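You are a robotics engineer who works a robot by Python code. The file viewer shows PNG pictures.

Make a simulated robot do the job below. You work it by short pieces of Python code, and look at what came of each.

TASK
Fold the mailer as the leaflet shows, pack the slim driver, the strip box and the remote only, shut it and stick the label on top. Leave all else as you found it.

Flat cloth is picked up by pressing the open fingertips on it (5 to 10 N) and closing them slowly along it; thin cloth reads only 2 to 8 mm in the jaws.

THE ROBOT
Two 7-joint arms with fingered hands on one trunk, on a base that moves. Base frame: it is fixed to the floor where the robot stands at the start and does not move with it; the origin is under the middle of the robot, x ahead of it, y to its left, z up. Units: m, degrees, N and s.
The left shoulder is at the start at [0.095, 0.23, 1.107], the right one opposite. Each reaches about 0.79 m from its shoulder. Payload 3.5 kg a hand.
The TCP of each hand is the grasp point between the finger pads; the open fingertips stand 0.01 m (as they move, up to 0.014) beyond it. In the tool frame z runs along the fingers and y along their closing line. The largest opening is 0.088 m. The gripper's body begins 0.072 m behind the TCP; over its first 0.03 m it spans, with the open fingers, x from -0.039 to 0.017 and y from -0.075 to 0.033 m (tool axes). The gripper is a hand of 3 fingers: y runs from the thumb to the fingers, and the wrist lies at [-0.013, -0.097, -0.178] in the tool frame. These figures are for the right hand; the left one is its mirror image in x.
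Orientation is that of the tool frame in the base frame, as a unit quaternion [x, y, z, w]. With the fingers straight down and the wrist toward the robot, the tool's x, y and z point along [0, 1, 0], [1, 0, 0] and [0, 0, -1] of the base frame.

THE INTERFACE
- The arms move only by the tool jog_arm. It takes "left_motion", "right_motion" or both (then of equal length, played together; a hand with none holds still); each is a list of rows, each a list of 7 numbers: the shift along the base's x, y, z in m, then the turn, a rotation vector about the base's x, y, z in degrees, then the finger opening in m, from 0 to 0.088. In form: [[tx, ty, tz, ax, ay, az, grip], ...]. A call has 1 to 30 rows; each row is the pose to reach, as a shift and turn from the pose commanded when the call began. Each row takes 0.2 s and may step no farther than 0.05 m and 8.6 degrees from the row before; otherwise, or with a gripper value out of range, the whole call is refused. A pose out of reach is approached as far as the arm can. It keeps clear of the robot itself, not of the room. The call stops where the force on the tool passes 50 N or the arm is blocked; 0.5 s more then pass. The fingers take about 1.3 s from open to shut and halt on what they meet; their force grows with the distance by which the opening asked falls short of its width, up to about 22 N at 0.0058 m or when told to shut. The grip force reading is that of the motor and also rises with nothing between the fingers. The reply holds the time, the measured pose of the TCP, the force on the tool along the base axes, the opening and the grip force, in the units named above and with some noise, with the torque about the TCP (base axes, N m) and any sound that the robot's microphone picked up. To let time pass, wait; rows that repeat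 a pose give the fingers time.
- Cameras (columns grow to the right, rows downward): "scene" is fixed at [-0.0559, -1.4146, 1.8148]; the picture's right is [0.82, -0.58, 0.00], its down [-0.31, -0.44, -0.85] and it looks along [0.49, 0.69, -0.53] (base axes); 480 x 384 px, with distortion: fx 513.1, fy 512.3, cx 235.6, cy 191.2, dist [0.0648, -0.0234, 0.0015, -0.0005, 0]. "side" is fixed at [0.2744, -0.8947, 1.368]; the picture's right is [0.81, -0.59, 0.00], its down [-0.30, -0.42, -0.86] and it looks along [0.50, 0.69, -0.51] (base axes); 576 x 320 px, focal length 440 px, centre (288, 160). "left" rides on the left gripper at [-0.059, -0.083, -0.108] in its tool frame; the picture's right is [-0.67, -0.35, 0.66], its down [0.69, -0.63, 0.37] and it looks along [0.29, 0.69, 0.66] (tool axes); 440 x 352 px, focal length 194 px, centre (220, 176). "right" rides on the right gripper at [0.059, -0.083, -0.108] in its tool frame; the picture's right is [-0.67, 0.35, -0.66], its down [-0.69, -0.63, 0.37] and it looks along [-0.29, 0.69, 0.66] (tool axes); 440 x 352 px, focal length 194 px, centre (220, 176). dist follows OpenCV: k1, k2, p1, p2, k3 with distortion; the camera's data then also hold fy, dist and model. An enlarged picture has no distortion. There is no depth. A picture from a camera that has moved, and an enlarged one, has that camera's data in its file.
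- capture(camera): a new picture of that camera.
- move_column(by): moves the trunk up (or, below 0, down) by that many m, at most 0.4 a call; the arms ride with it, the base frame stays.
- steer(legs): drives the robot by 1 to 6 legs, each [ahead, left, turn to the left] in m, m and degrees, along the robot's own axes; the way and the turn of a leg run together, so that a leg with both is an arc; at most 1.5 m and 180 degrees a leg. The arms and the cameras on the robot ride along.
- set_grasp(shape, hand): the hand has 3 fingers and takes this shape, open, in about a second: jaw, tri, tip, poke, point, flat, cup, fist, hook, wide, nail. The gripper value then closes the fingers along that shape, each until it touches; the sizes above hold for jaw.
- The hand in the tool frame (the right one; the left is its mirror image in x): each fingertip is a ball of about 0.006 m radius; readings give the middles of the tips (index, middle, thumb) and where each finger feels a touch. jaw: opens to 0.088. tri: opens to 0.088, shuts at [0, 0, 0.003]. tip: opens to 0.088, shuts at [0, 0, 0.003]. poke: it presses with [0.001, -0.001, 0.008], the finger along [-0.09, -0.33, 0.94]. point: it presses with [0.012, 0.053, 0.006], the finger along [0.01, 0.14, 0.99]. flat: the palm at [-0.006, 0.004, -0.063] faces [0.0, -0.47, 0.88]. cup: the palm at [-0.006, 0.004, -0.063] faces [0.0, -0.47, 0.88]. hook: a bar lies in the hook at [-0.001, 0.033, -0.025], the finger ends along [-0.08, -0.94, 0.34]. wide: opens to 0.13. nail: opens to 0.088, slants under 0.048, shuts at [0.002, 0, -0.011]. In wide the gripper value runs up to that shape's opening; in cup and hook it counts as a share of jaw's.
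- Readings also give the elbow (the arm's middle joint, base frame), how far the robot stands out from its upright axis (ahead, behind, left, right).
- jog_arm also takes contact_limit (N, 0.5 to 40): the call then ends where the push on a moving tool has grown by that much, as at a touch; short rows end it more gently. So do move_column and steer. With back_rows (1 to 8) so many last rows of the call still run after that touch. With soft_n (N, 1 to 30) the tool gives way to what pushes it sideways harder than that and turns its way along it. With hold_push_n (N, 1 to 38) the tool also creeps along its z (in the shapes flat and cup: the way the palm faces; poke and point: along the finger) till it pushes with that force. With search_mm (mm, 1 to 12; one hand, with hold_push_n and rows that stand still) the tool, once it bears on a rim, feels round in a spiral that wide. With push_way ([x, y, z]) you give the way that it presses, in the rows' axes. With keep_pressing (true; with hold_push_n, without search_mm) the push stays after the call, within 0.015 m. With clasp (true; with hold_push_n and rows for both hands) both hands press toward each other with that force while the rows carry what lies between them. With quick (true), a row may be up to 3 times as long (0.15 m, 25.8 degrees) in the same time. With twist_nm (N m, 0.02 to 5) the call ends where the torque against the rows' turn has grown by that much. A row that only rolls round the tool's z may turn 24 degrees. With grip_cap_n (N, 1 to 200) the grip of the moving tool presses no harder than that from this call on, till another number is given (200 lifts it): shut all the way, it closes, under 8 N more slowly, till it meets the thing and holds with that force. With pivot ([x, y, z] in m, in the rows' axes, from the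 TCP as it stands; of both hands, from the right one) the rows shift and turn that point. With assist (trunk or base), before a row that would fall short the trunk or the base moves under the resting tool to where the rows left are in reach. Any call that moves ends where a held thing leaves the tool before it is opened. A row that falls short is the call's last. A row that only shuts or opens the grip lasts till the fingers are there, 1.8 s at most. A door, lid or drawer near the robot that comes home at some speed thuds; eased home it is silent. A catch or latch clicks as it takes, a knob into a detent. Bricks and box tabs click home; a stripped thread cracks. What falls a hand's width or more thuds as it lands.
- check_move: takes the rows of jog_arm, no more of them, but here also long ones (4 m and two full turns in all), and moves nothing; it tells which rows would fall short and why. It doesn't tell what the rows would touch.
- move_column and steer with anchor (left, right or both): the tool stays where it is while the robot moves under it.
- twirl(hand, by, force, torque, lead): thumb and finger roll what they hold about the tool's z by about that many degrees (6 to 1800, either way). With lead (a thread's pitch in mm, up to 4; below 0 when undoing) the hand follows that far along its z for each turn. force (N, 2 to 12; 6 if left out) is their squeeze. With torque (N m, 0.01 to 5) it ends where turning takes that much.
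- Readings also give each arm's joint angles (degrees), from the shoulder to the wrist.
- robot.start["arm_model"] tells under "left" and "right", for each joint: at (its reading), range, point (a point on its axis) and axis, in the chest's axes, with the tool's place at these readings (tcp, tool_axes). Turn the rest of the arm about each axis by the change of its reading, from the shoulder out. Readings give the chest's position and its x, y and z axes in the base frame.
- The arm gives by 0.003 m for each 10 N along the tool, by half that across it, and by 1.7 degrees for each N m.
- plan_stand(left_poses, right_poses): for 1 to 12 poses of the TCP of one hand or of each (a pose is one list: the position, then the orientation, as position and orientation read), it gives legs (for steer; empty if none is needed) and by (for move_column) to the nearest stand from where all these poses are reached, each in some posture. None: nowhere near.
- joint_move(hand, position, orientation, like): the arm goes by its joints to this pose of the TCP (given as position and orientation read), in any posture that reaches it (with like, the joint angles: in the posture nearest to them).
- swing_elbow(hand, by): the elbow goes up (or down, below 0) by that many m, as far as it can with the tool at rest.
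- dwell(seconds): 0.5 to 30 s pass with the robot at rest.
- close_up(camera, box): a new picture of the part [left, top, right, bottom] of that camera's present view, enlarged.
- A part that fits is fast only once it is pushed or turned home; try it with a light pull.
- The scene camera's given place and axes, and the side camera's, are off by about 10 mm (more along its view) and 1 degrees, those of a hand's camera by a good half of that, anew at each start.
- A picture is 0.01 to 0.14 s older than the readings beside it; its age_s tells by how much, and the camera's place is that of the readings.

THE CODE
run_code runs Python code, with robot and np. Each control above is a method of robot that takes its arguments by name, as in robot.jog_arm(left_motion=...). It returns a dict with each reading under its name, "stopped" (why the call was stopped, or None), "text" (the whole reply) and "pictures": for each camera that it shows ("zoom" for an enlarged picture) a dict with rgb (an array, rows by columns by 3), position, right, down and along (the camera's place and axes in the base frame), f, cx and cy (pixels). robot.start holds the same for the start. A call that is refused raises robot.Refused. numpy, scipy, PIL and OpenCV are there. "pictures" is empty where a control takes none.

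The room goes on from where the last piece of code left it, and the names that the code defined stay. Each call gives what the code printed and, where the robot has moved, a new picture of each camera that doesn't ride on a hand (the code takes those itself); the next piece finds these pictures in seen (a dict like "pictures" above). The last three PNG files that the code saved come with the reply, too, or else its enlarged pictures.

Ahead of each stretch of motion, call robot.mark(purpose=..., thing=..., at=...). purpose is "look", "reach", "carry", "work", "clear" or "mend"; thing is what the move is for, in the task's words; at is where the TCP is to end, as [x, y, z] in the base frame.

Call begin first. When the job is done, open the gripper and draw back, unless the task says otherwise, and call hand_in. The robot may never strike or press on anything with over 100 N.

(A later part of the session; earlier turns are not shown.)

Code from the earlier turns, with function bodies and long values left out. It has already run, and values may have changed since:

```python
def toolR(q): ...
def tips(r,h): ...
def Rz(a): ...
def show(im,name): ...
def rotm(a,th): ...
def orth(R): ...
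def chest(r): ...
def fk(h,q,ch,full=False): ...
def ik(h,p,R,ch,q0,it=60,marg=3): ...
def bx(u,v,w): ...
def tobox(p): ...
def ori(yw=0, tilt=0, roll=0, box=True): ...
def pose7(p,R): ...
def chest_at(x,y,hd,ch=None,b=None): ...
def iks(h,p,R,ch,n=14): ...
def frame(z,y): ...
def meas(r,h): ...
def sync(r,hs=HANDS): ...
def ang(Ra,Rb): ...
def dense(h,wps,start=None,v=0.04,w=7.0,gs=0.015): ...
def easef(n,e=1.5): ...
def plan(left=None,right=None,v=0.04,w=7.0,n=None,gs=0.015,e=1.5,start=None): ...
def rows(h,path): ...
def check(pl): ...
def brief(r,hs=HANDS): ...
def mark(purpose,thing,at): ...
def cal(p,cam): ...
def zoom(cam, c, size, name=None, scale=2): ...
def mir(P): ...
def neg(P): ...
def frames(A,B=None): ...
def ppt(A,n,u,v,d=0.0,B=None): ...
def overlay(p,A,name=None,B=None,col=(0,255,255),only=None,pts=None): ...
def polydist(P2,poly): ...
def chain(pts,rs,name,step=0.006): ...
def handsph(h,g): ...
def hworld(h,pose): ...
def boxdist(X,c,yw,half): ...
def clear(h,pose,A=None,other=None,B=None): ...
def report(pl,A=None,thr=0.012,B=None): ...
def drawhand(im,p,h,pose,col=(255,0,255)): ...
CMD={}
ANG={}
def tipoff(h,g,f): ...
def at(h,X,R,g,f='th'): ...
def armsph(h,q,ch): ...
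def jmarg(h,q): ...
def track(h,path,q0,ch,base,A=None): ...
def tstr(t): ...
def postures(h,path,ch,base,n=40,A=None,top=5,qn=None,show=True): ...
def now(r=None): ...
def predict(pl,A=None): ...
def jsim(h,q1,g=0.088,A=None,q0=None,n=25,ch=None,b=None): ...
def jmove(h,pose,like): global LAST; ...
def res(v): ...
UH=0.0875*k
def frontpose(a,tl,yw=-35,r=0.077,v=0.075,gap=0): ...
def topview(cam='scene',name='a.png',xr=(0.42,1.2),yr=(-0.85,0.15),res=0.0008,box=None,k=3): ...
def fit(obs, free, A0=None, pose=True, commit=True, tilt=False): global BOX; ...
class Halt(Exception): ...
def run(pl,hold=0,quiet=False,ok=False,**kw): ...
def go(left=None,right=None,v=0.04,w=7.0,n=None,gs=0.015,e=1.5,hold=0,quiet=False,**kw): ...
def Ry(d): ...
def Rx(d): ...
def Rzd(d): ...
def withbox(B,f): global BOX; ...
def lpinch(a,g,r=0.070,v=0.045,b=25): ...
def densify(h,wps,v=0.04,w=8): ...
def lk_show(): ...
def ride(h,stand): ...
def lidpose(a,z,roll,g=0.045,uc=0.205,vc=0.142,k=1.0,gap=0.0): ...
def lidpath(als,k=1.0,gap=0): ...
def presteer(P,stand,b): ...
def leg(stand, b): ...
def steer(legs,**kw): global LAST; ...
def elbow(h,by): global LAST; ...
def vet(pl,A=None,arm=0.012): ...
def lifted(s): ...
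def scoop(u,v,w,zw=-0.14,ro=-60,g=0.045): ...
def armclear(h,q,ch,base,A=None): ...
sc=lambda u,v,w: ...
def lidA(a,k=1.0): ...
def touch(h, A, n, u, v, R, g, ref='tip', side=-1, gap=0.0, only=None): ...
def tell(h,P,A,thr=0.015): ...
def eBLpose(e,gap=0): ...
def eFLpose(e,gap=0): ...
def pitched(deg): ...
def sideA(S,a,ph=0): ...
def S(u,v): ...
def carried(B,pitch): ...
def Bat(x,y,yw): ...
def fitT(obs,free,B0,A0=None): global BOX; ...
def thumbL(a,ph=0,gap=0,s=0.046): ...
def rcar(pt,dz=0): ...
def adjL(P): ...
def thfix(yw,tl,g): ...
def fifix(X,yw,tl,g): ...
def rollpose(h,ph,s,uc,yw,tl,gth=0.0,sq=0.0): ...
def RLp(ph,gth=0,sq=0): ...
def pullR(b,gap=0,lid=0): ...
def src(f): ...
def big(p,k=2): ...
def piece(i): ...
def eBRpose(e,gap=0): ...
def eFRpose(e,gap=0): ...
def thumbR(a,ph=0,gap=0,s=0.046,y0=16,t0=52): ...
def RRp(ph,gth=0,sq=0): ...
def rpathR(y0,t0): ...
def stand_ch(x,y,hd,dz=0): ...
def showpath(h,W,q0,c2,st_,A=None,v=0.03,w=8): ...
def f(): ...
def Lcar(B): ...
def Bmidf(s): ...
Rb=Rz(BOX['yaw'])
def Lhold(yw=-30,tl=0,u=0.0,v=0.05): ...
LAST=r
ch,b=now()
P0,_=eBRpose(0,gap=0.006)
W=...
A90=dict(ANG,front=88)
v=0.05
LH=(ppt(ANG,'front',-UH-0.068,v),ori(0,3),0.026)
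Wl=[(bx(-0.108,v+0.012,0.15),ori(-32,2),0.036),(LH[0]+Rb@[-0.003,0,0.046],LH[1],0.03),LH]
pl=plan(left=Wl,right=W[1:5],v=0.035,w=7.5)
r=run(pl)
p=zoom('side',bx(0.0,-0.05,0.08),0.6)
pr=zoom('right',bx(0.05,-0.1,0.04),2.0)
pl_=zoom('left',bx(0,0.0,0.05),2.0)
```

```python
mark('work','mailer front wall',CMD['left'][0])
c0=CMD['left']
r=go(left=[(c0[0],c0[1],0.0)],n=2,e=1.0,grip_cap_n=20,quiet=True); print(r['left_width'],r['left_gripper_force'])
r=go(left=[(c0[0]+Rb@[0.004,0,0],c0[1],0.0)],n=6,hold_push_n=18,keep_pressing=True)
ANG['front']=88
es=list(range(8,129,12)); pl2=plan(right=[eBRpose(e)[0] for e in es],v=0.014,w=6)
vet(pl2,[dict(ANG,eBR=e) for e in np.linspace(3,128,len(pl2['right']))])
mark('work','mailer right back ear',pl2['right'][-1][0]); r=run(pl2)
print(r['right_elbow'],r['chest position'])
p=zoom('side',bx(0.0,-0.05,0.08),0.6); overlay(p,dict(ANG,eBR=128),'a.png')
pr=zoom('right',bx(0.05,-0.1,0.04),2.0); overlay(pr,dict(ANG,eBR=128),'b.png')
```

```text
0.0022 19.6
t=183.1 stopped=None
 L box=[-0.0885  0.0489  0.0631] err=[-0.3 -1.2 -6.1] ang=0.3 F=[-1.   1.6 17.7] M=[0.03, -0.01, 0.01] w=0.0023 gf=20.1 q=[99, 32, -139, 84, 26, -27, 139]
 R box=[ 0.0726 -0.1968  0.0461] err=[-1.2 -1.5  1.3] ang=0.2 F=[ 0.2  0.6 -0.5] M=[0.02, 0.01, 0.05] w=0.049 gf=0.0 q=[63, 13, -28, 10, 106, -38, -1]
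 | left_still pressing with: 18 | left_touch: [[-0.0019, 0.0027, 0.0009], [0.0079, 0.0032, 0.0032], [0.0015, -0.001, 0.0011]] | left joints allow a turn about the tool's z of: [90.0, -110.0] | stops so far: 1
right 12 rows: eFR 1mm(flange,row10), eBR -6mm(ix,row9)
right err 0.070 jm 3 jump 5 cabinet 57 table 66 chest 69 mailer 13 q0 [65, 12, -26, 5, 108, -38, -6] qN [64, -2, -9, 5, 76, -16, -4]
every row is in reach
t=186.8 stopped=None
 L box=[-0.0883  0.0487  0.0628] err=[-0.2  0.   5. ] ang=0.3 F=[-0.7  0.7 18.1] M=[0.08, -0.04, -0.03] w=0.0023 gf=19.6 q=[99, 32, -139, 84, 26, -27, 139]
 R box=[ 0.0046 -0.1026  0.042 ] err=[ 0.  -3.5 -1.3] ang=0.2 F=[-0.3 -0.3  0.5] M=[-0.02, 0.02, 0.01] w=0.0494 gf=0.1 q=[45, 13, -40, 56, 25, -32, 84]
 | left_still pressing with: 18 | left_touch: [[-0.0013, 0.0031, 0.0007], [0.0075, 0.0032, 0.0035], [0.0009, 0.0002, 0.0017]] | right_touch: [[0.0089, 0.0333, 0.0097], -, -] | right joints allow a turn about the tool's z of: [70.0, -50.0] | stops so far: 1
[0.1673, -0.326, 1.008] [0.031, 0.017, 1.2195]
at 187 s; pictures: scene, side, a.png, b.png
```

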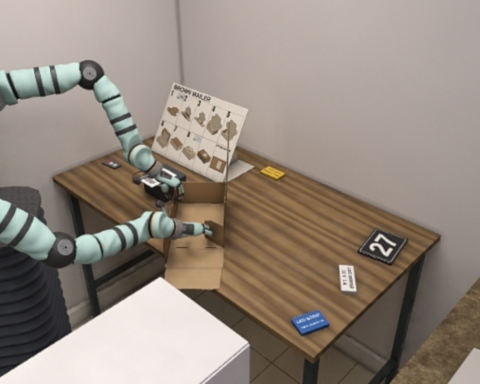

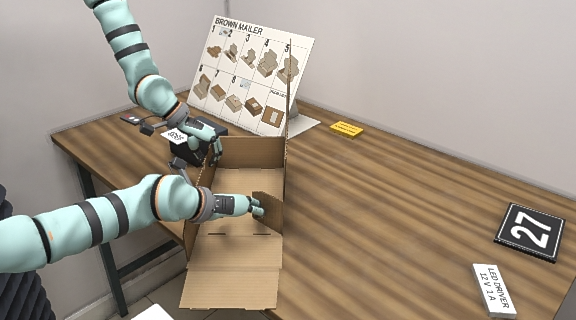

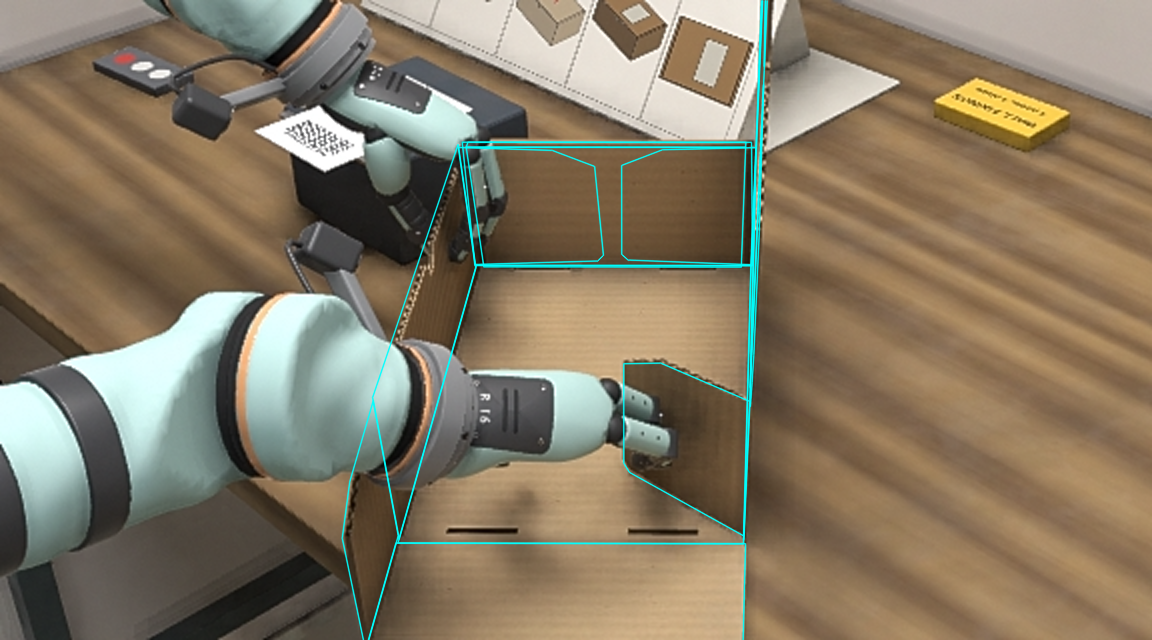

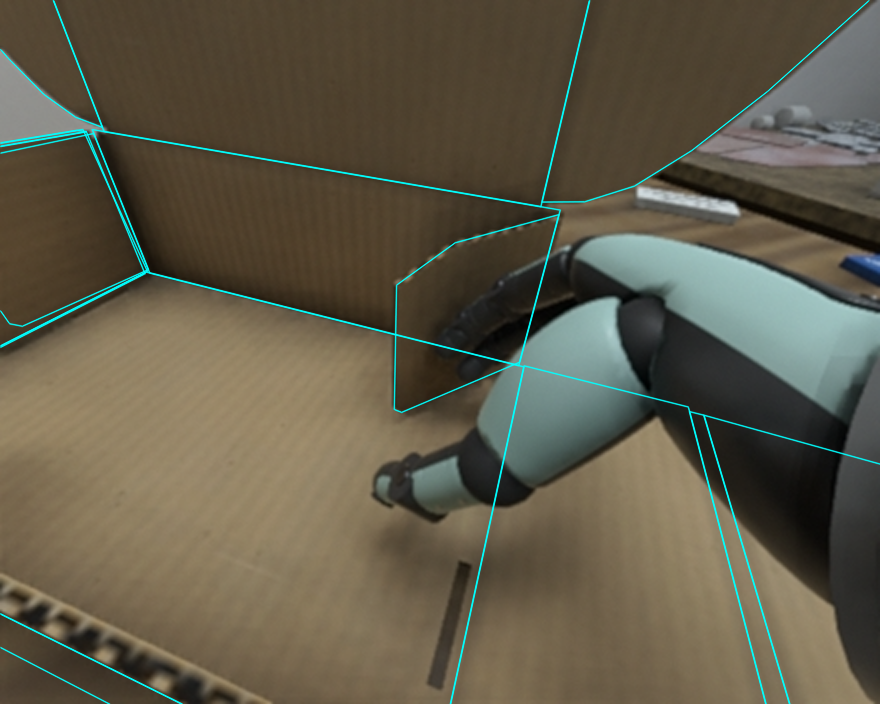

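```python
Q0,_=eFRpose(0,gap=0.006)
up=np.array([0,0,0.004])
wp=[(eBRpose(108)[0][0]+up,)+eBRpose(108)[0][1:],(eBRpose(86,gap=0.003)[0][0]+2*up,)+eBRpose(86)[0][1:],(bx(-0.012,-0.185,0.075),eBRpose(86)[0][1],0.045),(bx(-0.05,-0.20,0.115),ori(45,28),0.036),(bx(-0.088,-0.187,0.105),Q0[1],0.034),Q0]
pl=plan(right=wp,v=0.03); vet(pl,dict(ANG,eBR=95))
mark('reach','mailer right front ear',Q0[0]); r=run(pl)
ANG['eBR']=95; print(r['right_elbow'])
p=zoom('side',bx(0.0,-0.05,0.08),0.6); overlay(p,ANG,'a.png')
pr=zoom('right',bx(0.05,-0.1,0.04),2.0); overlay(pr,ANG,'b.png')
es=list(range(9,130,12)); pl=plan(right=[eFRpose(e)[0] for e in es],v=0.014,w=5)
vet(pl,[dict(ANG,eFR=e) for e in np.linspace(5,129,len(pl['right']))])
```

```text
right 17 rows: eFR 6mm(th,row16), eBR -8mm(mi,row0)
right err 0.000 jm 39 jump 14 cabinet 74 mailer 14 q0 [44, 16, -41, 60, 29, -34, 83] qN [30, 27, -47, 96, 7, -59, 72]
every row is in reach
t=190.7 stopped=None
 L box=[-0.0884  0.0486  0.0626] err=[-0.3  0.   4.8] ang=0.3 F=[ 0.   1.8 18.5] M=[0.01, 0.02, -0.03] w=0.0023 gf=20.6 q=[99, 32, -139, 84, 26, -27, 139]
 R box=[-0.085  -0.1879  0.0582] err=[-2.3 -3.2  1. ] ang=0.2 F=[ 0.   0.5 -0.8] M=[0.01, -0.03, -0.02] w=0.031 gf=0.0 q=[29, 28, -47, 97, 8, -60, 72]
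 | left_still pressing with: 18 | left_touch: [[-0.0009, 0.003, 0.0011], [0.008, 0.0034, 0.0033], [0.0009, 0.0001, 0.0014]] | right joints allow a turn about the tool's z of: [60.0, -320.0] | stops so far: 1
[0.0727, -0.3789, 0.9776]
right 14 rows: eFR -3mm(th,row12), eBR 3mm(mi,row7)
right err 0.000 jm 14 jump 16 mailer 61 q0 [32, 29, -48, 94, 10, -55, 70] qN [83, 13, -133, 35, 34, 39, 57]
every row is in reach
at 191 s; pictures: scene, side, a.png, b.png
```

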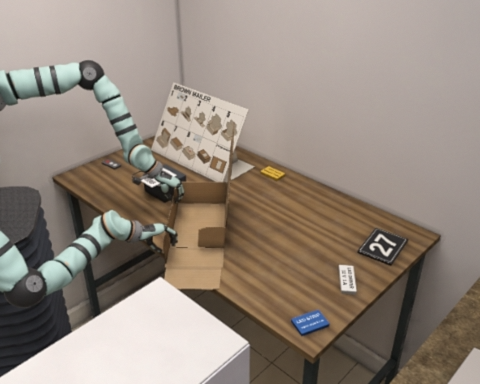

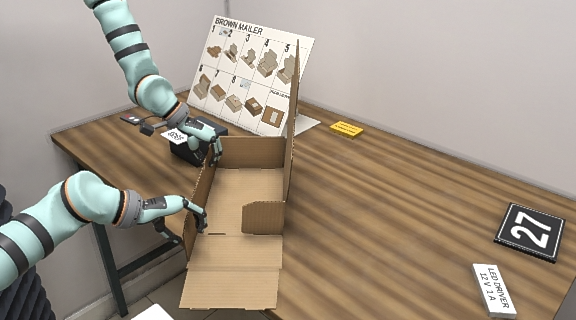

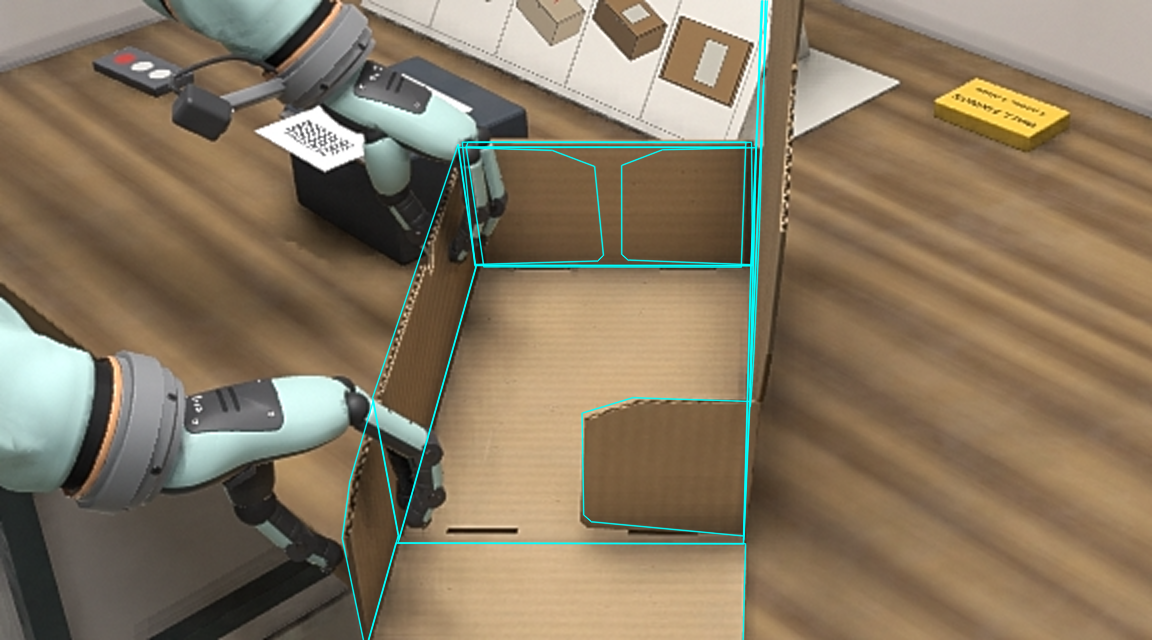

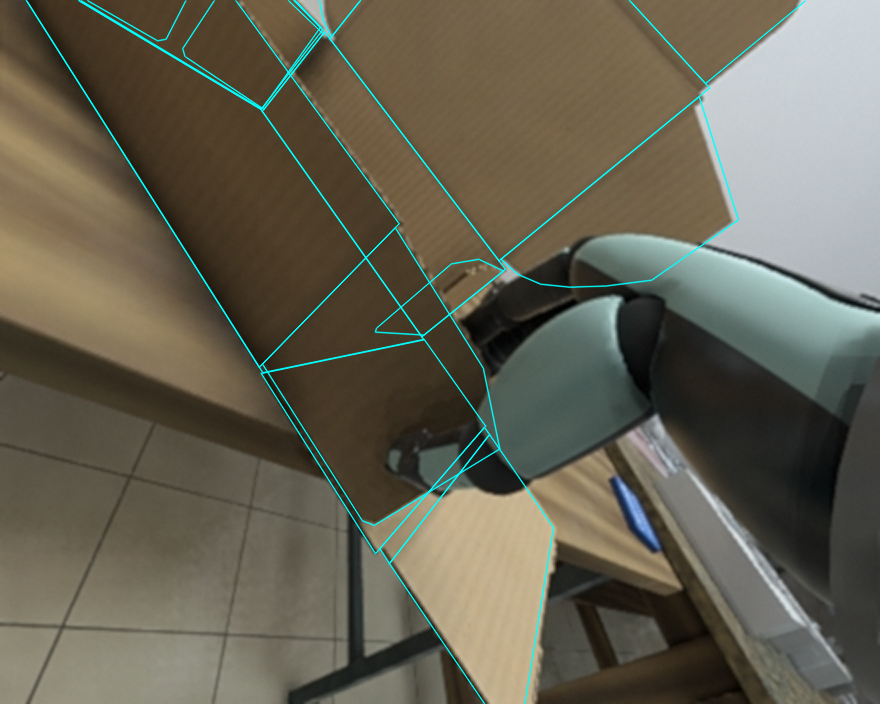

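```python
ANG['back']=84.7
mark('work','mailer right front ear',pl['right'][-1][0]); r=run(pl)
print(r['right_elbow'])
p=zoom('side',bx(0.0,-0.05,0.08),0.6); overlay(p,dict(ANG,eFR=129),'a.png')
pr=zoom('right',bx(0.05,-0.1,0.04),2.0); overlay(pr,dict(ANG,eFR=129),'b.png')
```

```text
t=193.7 stopped=None
 L box=[-0.0879  0.0512  0.0623] err=[1.6 1.8 4.5] ang=0.4 F=[-0.9  0.4 17.1] M=[0.03, -0.06, -0.03] w=0.0023 gf=19.3 q=[99, 32, -139, 84, 25, -28, 139]
 R box=[-0.0303 -0.0801  0.0567] err=[ 0.5 -2.9 -1.4] ang=0.4 F=[-0.4 -1.4 -0.7] M=[-0.01, 0.02, 0.0] w=0.0315 gf=0.0 q=[83, 15, -127, 38, 28, 37, 60]
 | left_still pressing with: 18 | left_touch: [[-0.0013, 0.0027, 0.0011], [0.0073, 0.0028, 0.0029], [0.0009, 0.0003, 0.0024]] | right_touch: [-, -, [0.0034, -0.0179, 0.0027]] | right joints allow a turn about the tool's z of: [130.0, -10.0] | stops so far: 1
[0.2606, -0.3243, 1.1517]
at 194 s; pictures: scene, side, a.png, b.png
```

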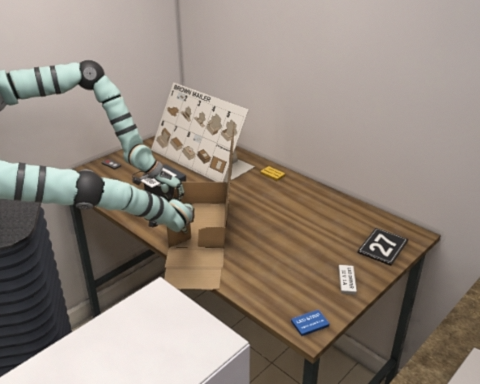

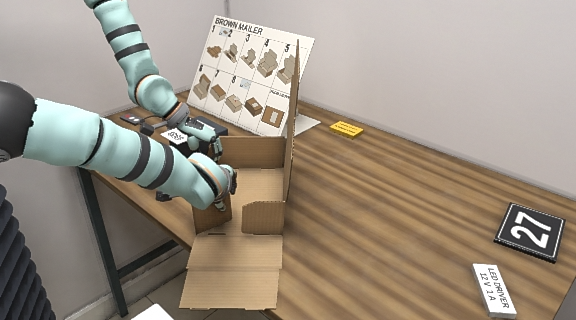

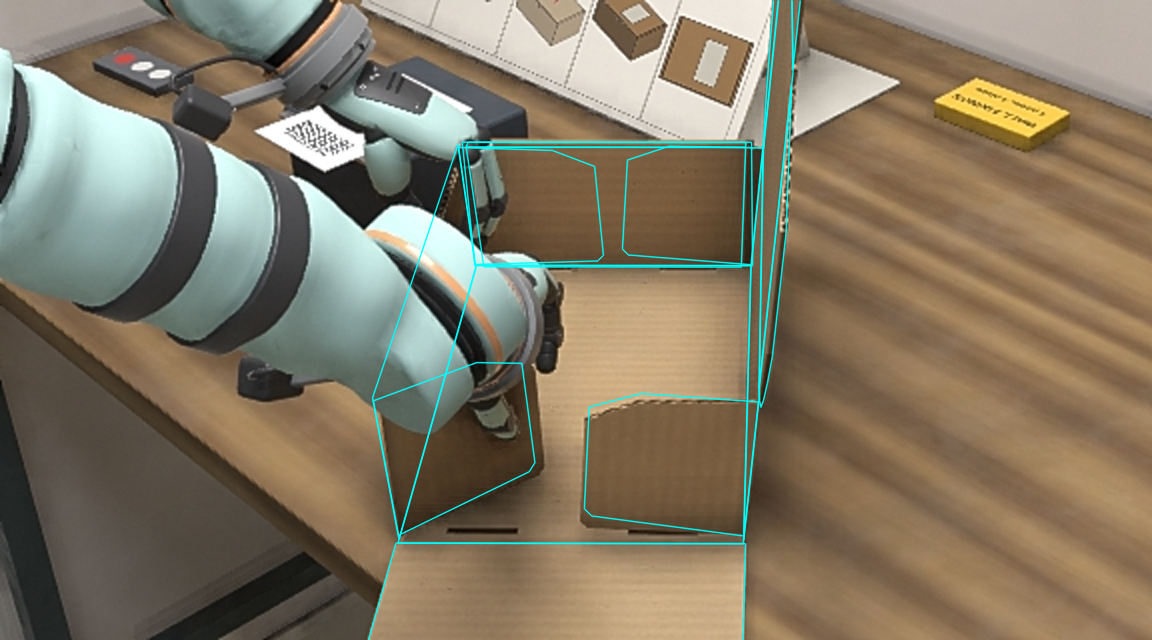

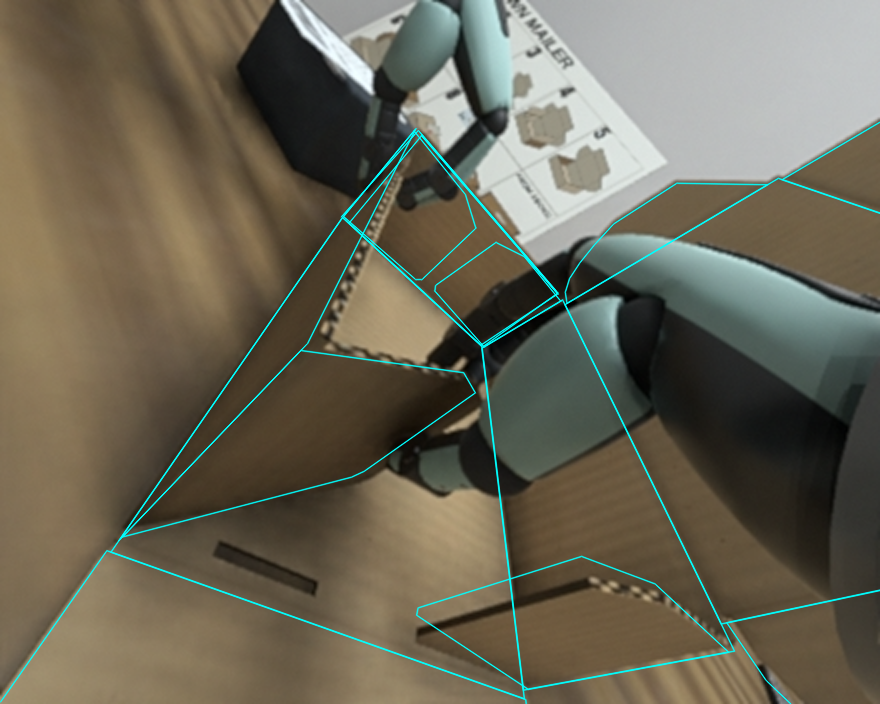

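```python
ANG.update(front=90,back=85.7,lid=-2,eBR=95,eFR=95)
def thumbR(a,ph=0,gap=0,s=0.046,y0=22,t0=48):
    yw=np.interp(a,[0,20,35,55,90],[y0,y0,y0+5,45,75]); tl=np.interp(a,[20,55,90],[t0,44,30])-12*ph/90; g=np.interp(a,[0,20,55,90],[0.036,0.042,0.046,0.05])
    A=sideA('R',a,ph); return touch('right',A,'iR',-0.064+0.014*ph/90,-0.2284-s,ori(yw,tl),g,'th',gap=gap),A
T0,A=thumbR(0,0,gap=0.005); tell('right',T0,A,0.04)
e1=eFRpose(110)[0]; e2=eFRpose(94,gap=0.004)[0]
Tout=(T0[0]+Rb@[-0.042,0,0.0],T0[1],T0[2]); Tup=(T0[0]+Rb@[-0.05,0.005,0.05],T0[1],T0[2])
wp=[e1,(e2[0]+[0,0,0.008],e2[1],0.032),(e2[0]+Rb@[-0.006,-0.008,0.05],e2[1],0.034),(bx(-0.075,-0.215,0.105),ori(45,34),0.036),Tup,Tout,T0]
pl=plan(right=wp,v=0.03,w=7); vet(pl)
for P in pl['right']: print(np.round(tobox(P[0]),3),{k:(round(d*1000),str(n)) for k,(d,n) in clear('right',P,ANG,CMD['left']).items() if d<0.02})
for a,ph in [(0,0),(10,3),(24,6),(35,8),(50,8),(62,8),(75,8),(88,8),(90,45),(90,92)]: P,A=thumbR(a,ph); tell('right',P,A,0.03)
```

```text
[-0.0502 -0.2688 -0.0128] ('th', array([-0.092, -0.285]), np.float64(0.029)) {'table': (25, 'ix'), 'oR': (29, 'ix'), 'sR': (22, 'ix'), 'iR': (-6, 'ix')}
right 16 rows: eFR -11mm(th,row0), iR -6mm(ix,row14)
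right err 0.000 jm 20 jump 23 cabinet 71 chest 40 column -5 mailer 57 q0 [81, 15, -127, 34, 27, 41, 58] qN [9, 0, -1, 70, -33, 14, 25]
every row is in reach
[-0.025 -0.092  0.057] {'eFR': (-11, 'th')}
[-0.02  -0.119  0.065] {'eFR': (6, 'th')}
[-0.024 -0.124  0.098] {'eFR': (12, 'th')}
[-0.029 -0.132  0.107] {}
[-0.038 -0.148  0.107] {}
[-0.05  -0.168  0.106] {}
[-0.061 -0.189  0.106] {}
[-0.071 -0.208  0.105] {}
[-0.08  -0.224  0.102] {}
[-0.089 -0.239  0.089] {}
[-0.098 -0.252  0.069] {}
[-0.101 -0.262  0.045] {}
[-0.098 -0.266  0.016] {}
[-0.093 -0.268 -0.012] {'iR': (-6, 'ix')}
[-0.071 -0.27  -0.013] {'iR': (-6, 'ix')}
[-0.05  -0.269 -0.013] {'iR': (-6, 'ix')}
   [-0.0502 -0.2688 -0.0078] ('th', array([-0.092, -0.285]), np.float64(0.029)) {'table': (26, 'ix'), 'oR': (29, 'ix'), 'sR': (22, 'ix'), 'iR': (-1, 'ix')}
   [-0.0487 -0.2721  0.0216] ('th', array([-0.091, -0.29 ]), np.float64(0.0283)) {'iR': (0, 'th')}
   [-0.047  -0.2656  0.0631] ('th', array([-0.089, -0.296]), np.float64(0.0254)) {'iR': (0, 'th')}
   [-0.0462 -0.2505  0.0939] ('th', array([-0.087, -0.3  ]), np.float64(0.0211)) {'iR': (0, 'th')}
   [-0.0477 -0.216   0.1286] ('th', array([-0.089, -0.317]), np.float64(0.0123)) {'iR': (0, 'th')}
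   [-0.0492 -0.1838  0.1469] ('th', array([-0.063, -0.274]), np.float64(0.0078)) {'iR': (0, 'th')}
   [-0.0515 -0.1495  0.1572] ('th', array([-0.063, -0.274]), np.float64(0.0077)) {'iR': (0, 'th')}
   [-0.0552 -0.114   0.1602] ('th', array([-0.063, -0.274]), np.float64(0.0079)) {'iR': (0, 'th')}
   [-0.0498 -0.0767  0.1486] ('th', array([-0.057, -0.275]), np.float64(0.0079)) {'iR': (0, 'th')}
   [-0.0421 -0.0537  0.1119] ('th', array([-0.05 , -0.275]), np.float64(0.0077)) {'iR': (0, 'th')}
at 194 s; pictures: scene, side
```

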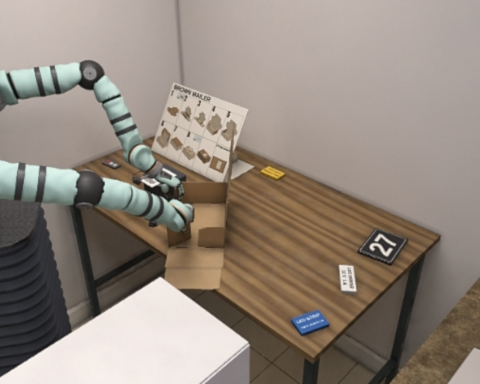

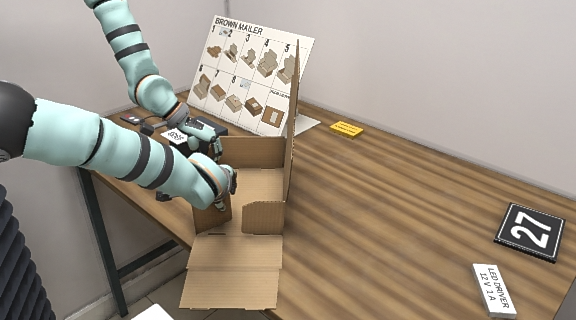

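```python
def thumbR(a,ph=0,gap=0,s=0.046,y0=24,t0=50):
    yw=np.interp(a,[0,20,35,55,90],[y0,y0,y0+4,45,75]); tl=np.interp(a,[20,55,90],[t0,45,30])-12*ph/90; g=np.interp(a,[0,20,55,90],[0.056,0.052,0.048,0.05])
    A=sideA('R',a,ph); return touch('right',A,'iR',np.interp(a,[0,15,50],[-0.069,-0.068,-0.064])+0.014*ph/90,-0.2284-s,ori(yw,tl),g,'th',gap=gap),A
T0,A=thumbR(0,0,gap=0.004); tell('right',T0,A,0.04)
Tout=(T0[0]+Rb@[-0.022,-0.004,0.008],T0[1],T0[2]); Tup=(T0[0]+Rb@[-0.04,-0.002,0.05],T0[1],T0[2])
wp=[e1,(e2[0]+[0,0,0.008],e2[1],0.032),(e2[0]+Rb@[-0.006,-0.008,0.05],e2[1],0.034),(bx(-0.072,-0.215,0.103),ori(45,36),0.045),Tup,Tout,T0]
pl=plan(right=wp,v=0.03,w=7); vet(pl)
for P in pl['right'][-6:]: print(np.round(tobox(P[0]),3),{k:(round(d*1000),str(n)) for k,(d,n) in clear('right',P,ANG,CMD['left']).items() if d<0.03})
for a,ph in [(0,0),(10,3),(24,6),(35,8),(50,8),(62,8)]: P,A=thumbR(a,ph); tell('right',P,A,0.03); print(tobox(P[0]+P[1]@tipoff('right',P[2],'th')))
```

```text
[-0.05   -0.266  -0.0049] ('th', array([-0.089, -0.283]), np.float64(0.0298)) {'table': (24, 'ix'), 'oR': (28, 'ix'), 'sR': (22, 'ix'), 'iR': (2, 'th')}
right 15 rows: eFR -11mm(th,row0), iR 2mm(th,row14)
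right err 0.000 jm 20 jump 23 cabinet 70 chest 51 column 17 mailer 57 q0 [81, 15, -127, 34, 27, 41, 58] qN [9, 3, -5, 70, -24, 16, 18]
every row is in reach
[-0.084 -0.24   0.089] {}
[-0.09  -0.256  0.07 ] {}
[-0.091 -0.267  0.049] {'iR': (26, 'th')}
[-0.083 -0.27   0.021] {'iR': (13, 'th')}
[-0.066 -0.269 -0.   ] {'sR': (27, 'ix'), 'iR': (13, 'th')}
[-0.05  -0.266 -0.005] {'table': (24, 'ix'), 'oR': (28, 'ix'), 'sR': (22, 'ix'), 'iR': (2, 'th')}
   [-0.05   -0.266  -0.0009] ('th', array([-0.089, -0.283]), np.float64(0.0298)) {'table': (27, 'ix'), 'oR': (30, 'ix'), 'sR': (25, 'ix'), 'iR': (0, 'th')}
[-0.069  -0.2744 -0.0283]
   [-0.0493 -0.2698  0.0278] ('th', array([-0.093, -0.29 ]), np.float64(0.028)) {'iR': (0, 'th')}
[-0.0679 -0.2781  0.0012]
   [-0.048  -0.2637  0.0676] ('th', array([-0.091, -0.297]), np.float64(0.0246)) {'iR': (0, 'th')}
[-0.066  -0.2722  0.0422]
   [-0.0466 -0.2496  0.0965] ('th', array([-0.088, -0.301]), np.float64(0.0214)) {'iR': (0, 'th')}
[-0.0645 -0.2591  0.0722]
   [-0.0472 -0.2156  0.13  ] ('th', array([-0.089, -0.317]), np.float64(0.0124)) {'iR': (0, 'th')}
[-0.0628 -0.229   0.1071]
   [-0.049  -0.1835  0.1477] ('th', array([-0.063, -0.274]), np.float64(0.0078)) {'iR': (0, 'th')}
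[-0.0628 -0.2005  0.1262]
at 194 s; pictures: scene, side
```

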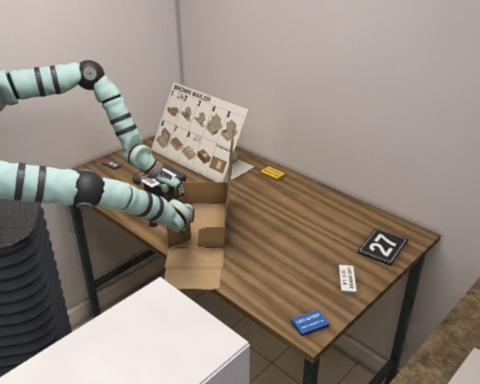

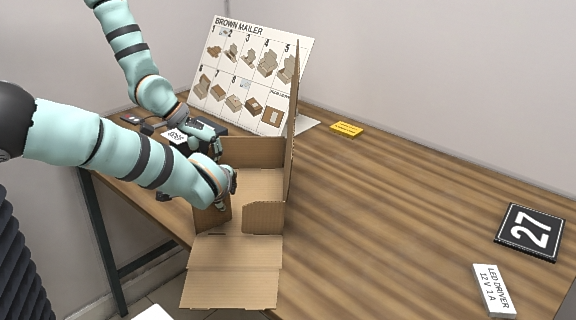

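```python
def thumbR(a,ph=0,gap=0,y0=22,t0=50):
    s=np.interp(a,[0,40,70],[0.040,0.040,0.046])
    yw=np.interp(a,[0,20,35,55,90],[y0,y0,y0+3,45,75]); tl=np.interp(a,[20,55,90],[t0,45,30])-12*ph/90; g=np.interp(a,[0,20,55,90],[0.056,0.052,0.048,0.05])
    A=sideA('R',a,ph); return touch('right',A,'iR',np.interp(a,[0,15,50],[-0.069,-0.068,-0.064])+0.014*ph/90,-0.2284-s,ori(yw,tl),g,'th',gap=gap),A
T0,A=thumbR(0,0,gap=0.004); tell('right',T0,A,0.04)
Tout=(T0[0]+Rb@[-0.022,-0.004,0.008],T0[1],T0[2]); Tup=(T0[0]+Rb@[-0.04,-0.002,0.05],T0[1],T0[2])
wp=[e1,(e2[0]+[0,0,0.008],e2[1],0.032),(e2[0]+Rb@[-0.006,-0.008,0.05],e2[1],0.034),(bx(-0.072,-0.215,0.103),ori(45,36),0.045),Tup,Tout,T0]
pl=plan(right=wp,v=0.028,w=6.5); vet(pl)
mark('reach','mailer right side wall',T0[0]); r=run(pl)
print(r['right_elbow'],r['chest position'])
p=zoom('side',bx(0.0,-0.12,0.05),0.6); overlay(p,ANG,'a.png')
pr=zoom('right',bx(0.05,-0.1,0.04),2.0); overlay(pr,ANG,'b.png')
```

```text
[-0.0497 -0.2606 -0.0049] ('th', array([-0.09 , -0.276]), np.float64(0.0298)) {'table': (22, 'ix'), 'oR': (24, 'ix'), 'sR': (18, 'ix'), 'iR': (2, 'th')}
right 16 rows: eFR -10mm(th,row0), iR 2mm(th,row15)
right err 0.000 jm 20 jump 22 cabinet 70 chest 42 column 1 mailer 58 q0 [81, 15, -127, 34, 27, 40, 59] qN [9, -1, -2, 70, -27, 16, 18]
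every row is in reach
t=197.3 stopped=None
 L box=[-0.0881  0.051   0.0621] err=[1.3 1.8 4.3] ang=0.3 F=[ 0.1  1.2 16.5] M=[0.03, 0.0, -0.03] w=0.0023 gf=19.8 q=[99, 32, -139, 84, 26, -27, 139]
 R box=[-0.0488 -0.2636 -0.0057] err=[-1.  -3.  -0.8] ang=0.3 F=[-0.2 -0.1  0.2] M=[0.0, 0.0, 0.03] w=0.0562 gf=0.2 q=[8, -1, -2, 70, -29, 16, 19]
 | left_still pressing with: 18 | left_touch: [[-0.0011, 0.0033, 0.0006], [0.0076, 0.0034, 0.0028], [0.0015, 0.0003, 0.0012]] | right joints allow a turn about the tool's z of: [10.0, -280.0] | stops so far: 1
[0.0213, -0.2293, 0.9201] [0.0315, 0.0175, 1.2191]
at 197 s; pictures: scene, side, a.png, b.png
```

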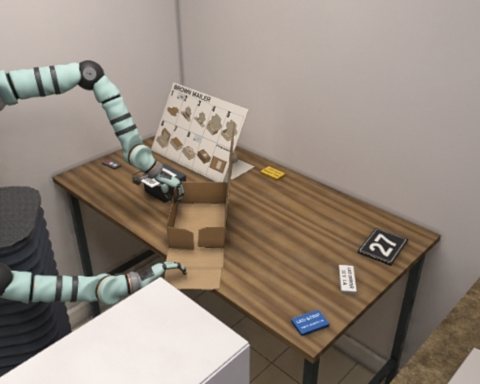

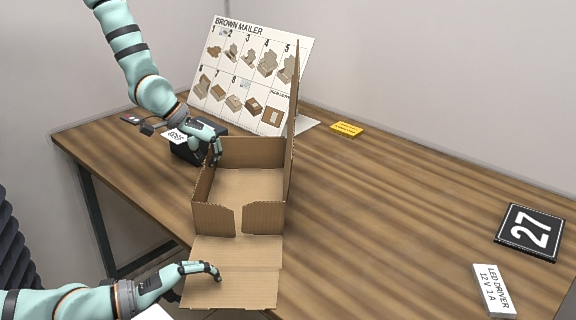

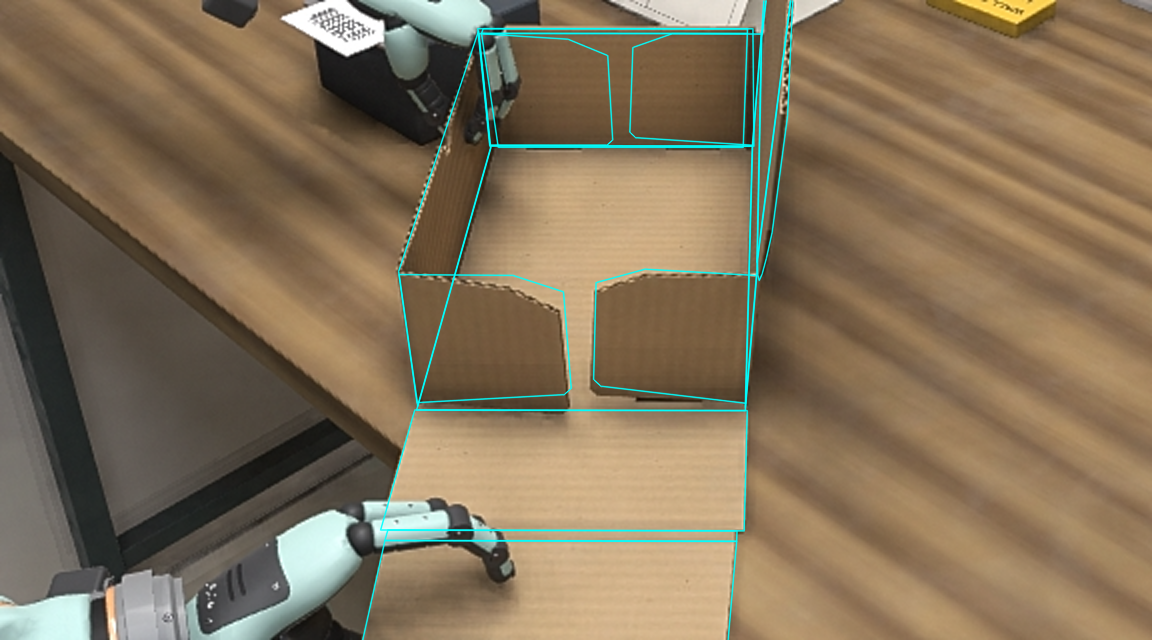

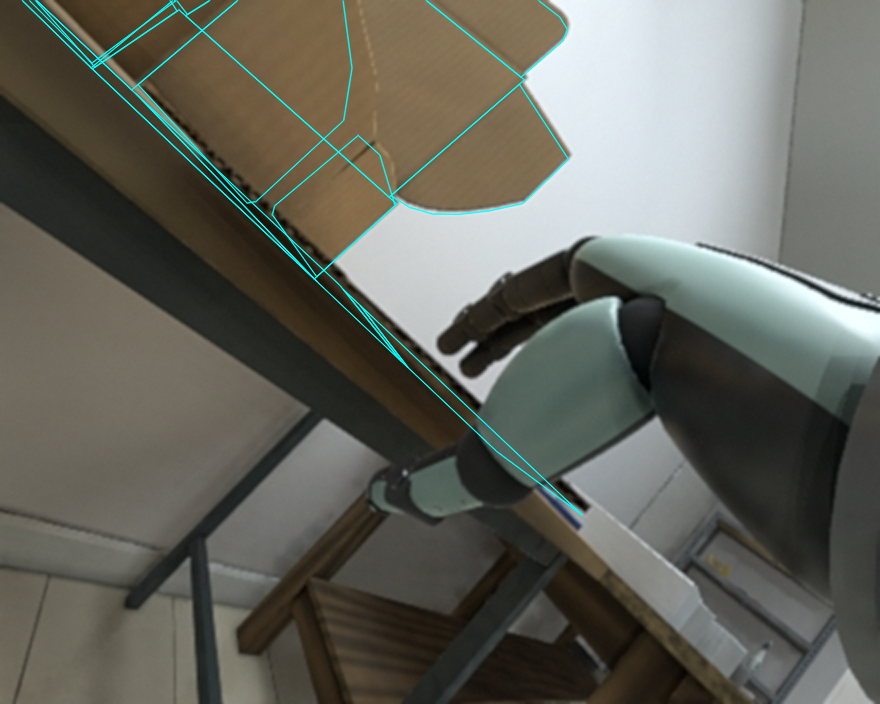

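```python
p=zoom('side',bx(0.0,-0.13,0.03),0.22,'a.png')
ps=zoom('scene',bx(0.0,-0.13,0.03),0.25,'b.png')
pl_=zoom('left',bx(-0.02,-0.13,0.04),0.25,'c.png')
```

```text
at 197 s; pictures: a.png, b.png, c.png
```

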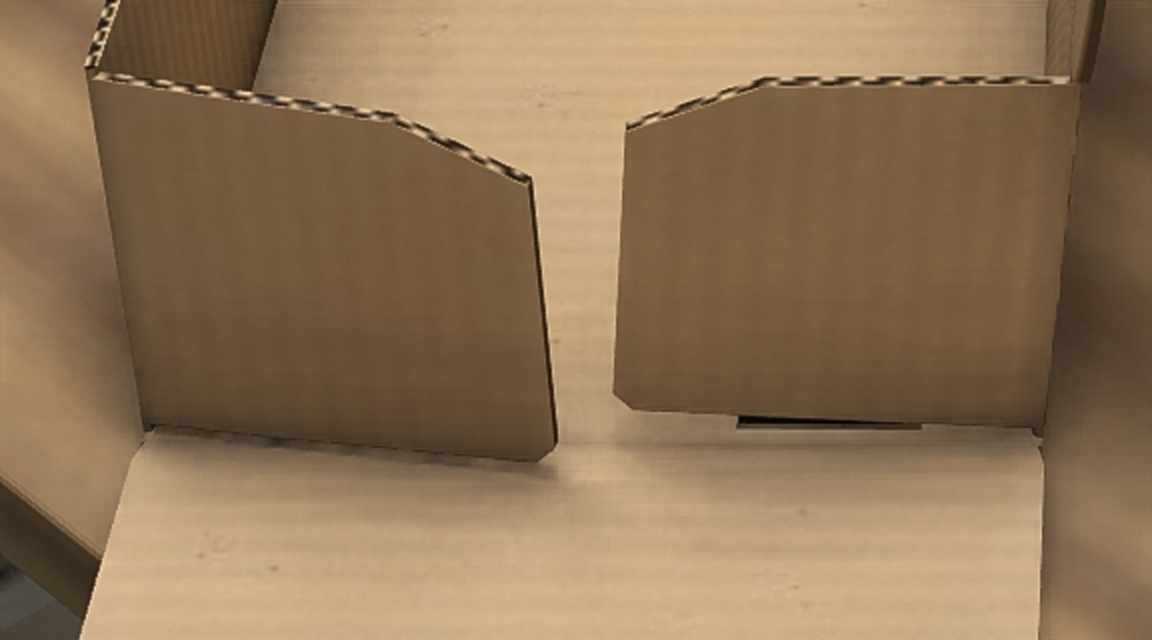

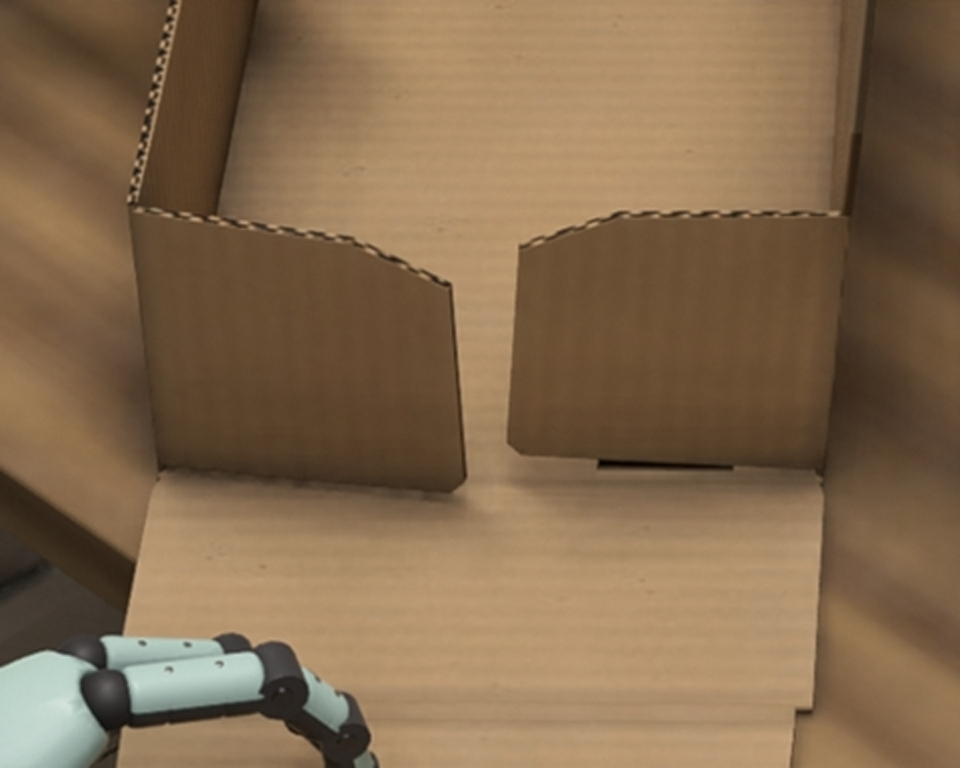

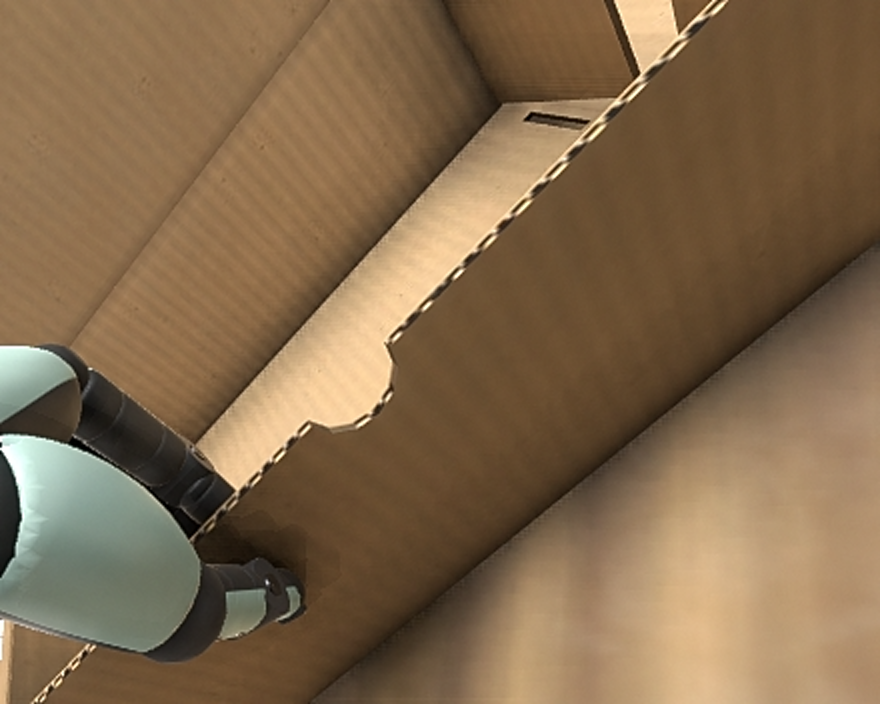

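```python
sq=[(2,0),(10,3),(24,6),(35,8),(50,8),(58,8)]
pl=plan(right=[thumbR(a,ph)[0] for a,ph in sq],v=0.016,w=6); vet(pl,[sideA('R',a,6) for a in np.linspace(2,58,len(pl['right']))])
mark('work','mailer right side wall',pl['right'][-1][0]); r=run(pl)
print(r['right_elbow'])
p=zoom('side',bx(0.0,-0.12,0.07),0.45); overlay(p,sideA('R',58,8),'a.png')
ps=zoom('scene',bx(0.0,-0.12,0.07),0.45,'b.png')
pr=zoom('right',bx(0.05,-0.1,0.04),2.0); overlay(pr,sideA('R',58,8),'c.png')
```

```text
right 12 rows: iR -10mm(th,row9)
right err 0.000 jm 22 jump 7 cabinet 77 chest 43 column 4 mailer 54 q0 [8, -1, -3, 72, -28, 13, 20] qN [30, 39, -41, 95, 12, -14, 42]
every row is in reach
t=200.8 stopped=None
 L box=[-0.088   0.0497  0.0612] err=[0.6 0.6 3.4] ang=0.3 F=[-0.4  2.  16.1] M=[0.02, -0.03, 0.06] w=0.0023 gf=20.1 q=[99, 32, -139, 84, 25, -28, 139]
 R box=[-0.0484 -0.1942  0.1406] err=[-1.  -1.5 -0.6] ang=0.3 F=[-0.4 -1.2 -1. ] M=[0.0, -0.01, 0.0] w=0.048 gf=0.1 q=[29, 38, -40, 96, 14, -15, 40]
 | left_still pressing with: 18 | left_touch: [[-0.0013, 0.0026, 0.001], [0.0073, 0.0024, 0.0029], [0.0002, 0.0003, 0.0018]] | right_touch: [-, -, [0.0043, -0.0257, 0.0032]] | right joints allow a turn about the tool's z of: [60.0, -270.0] | stops so far: 1
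[0.049, -0.4235, 1.0077]
at 201 s; pictures: scene, side, a.png, b.png, c.png
```

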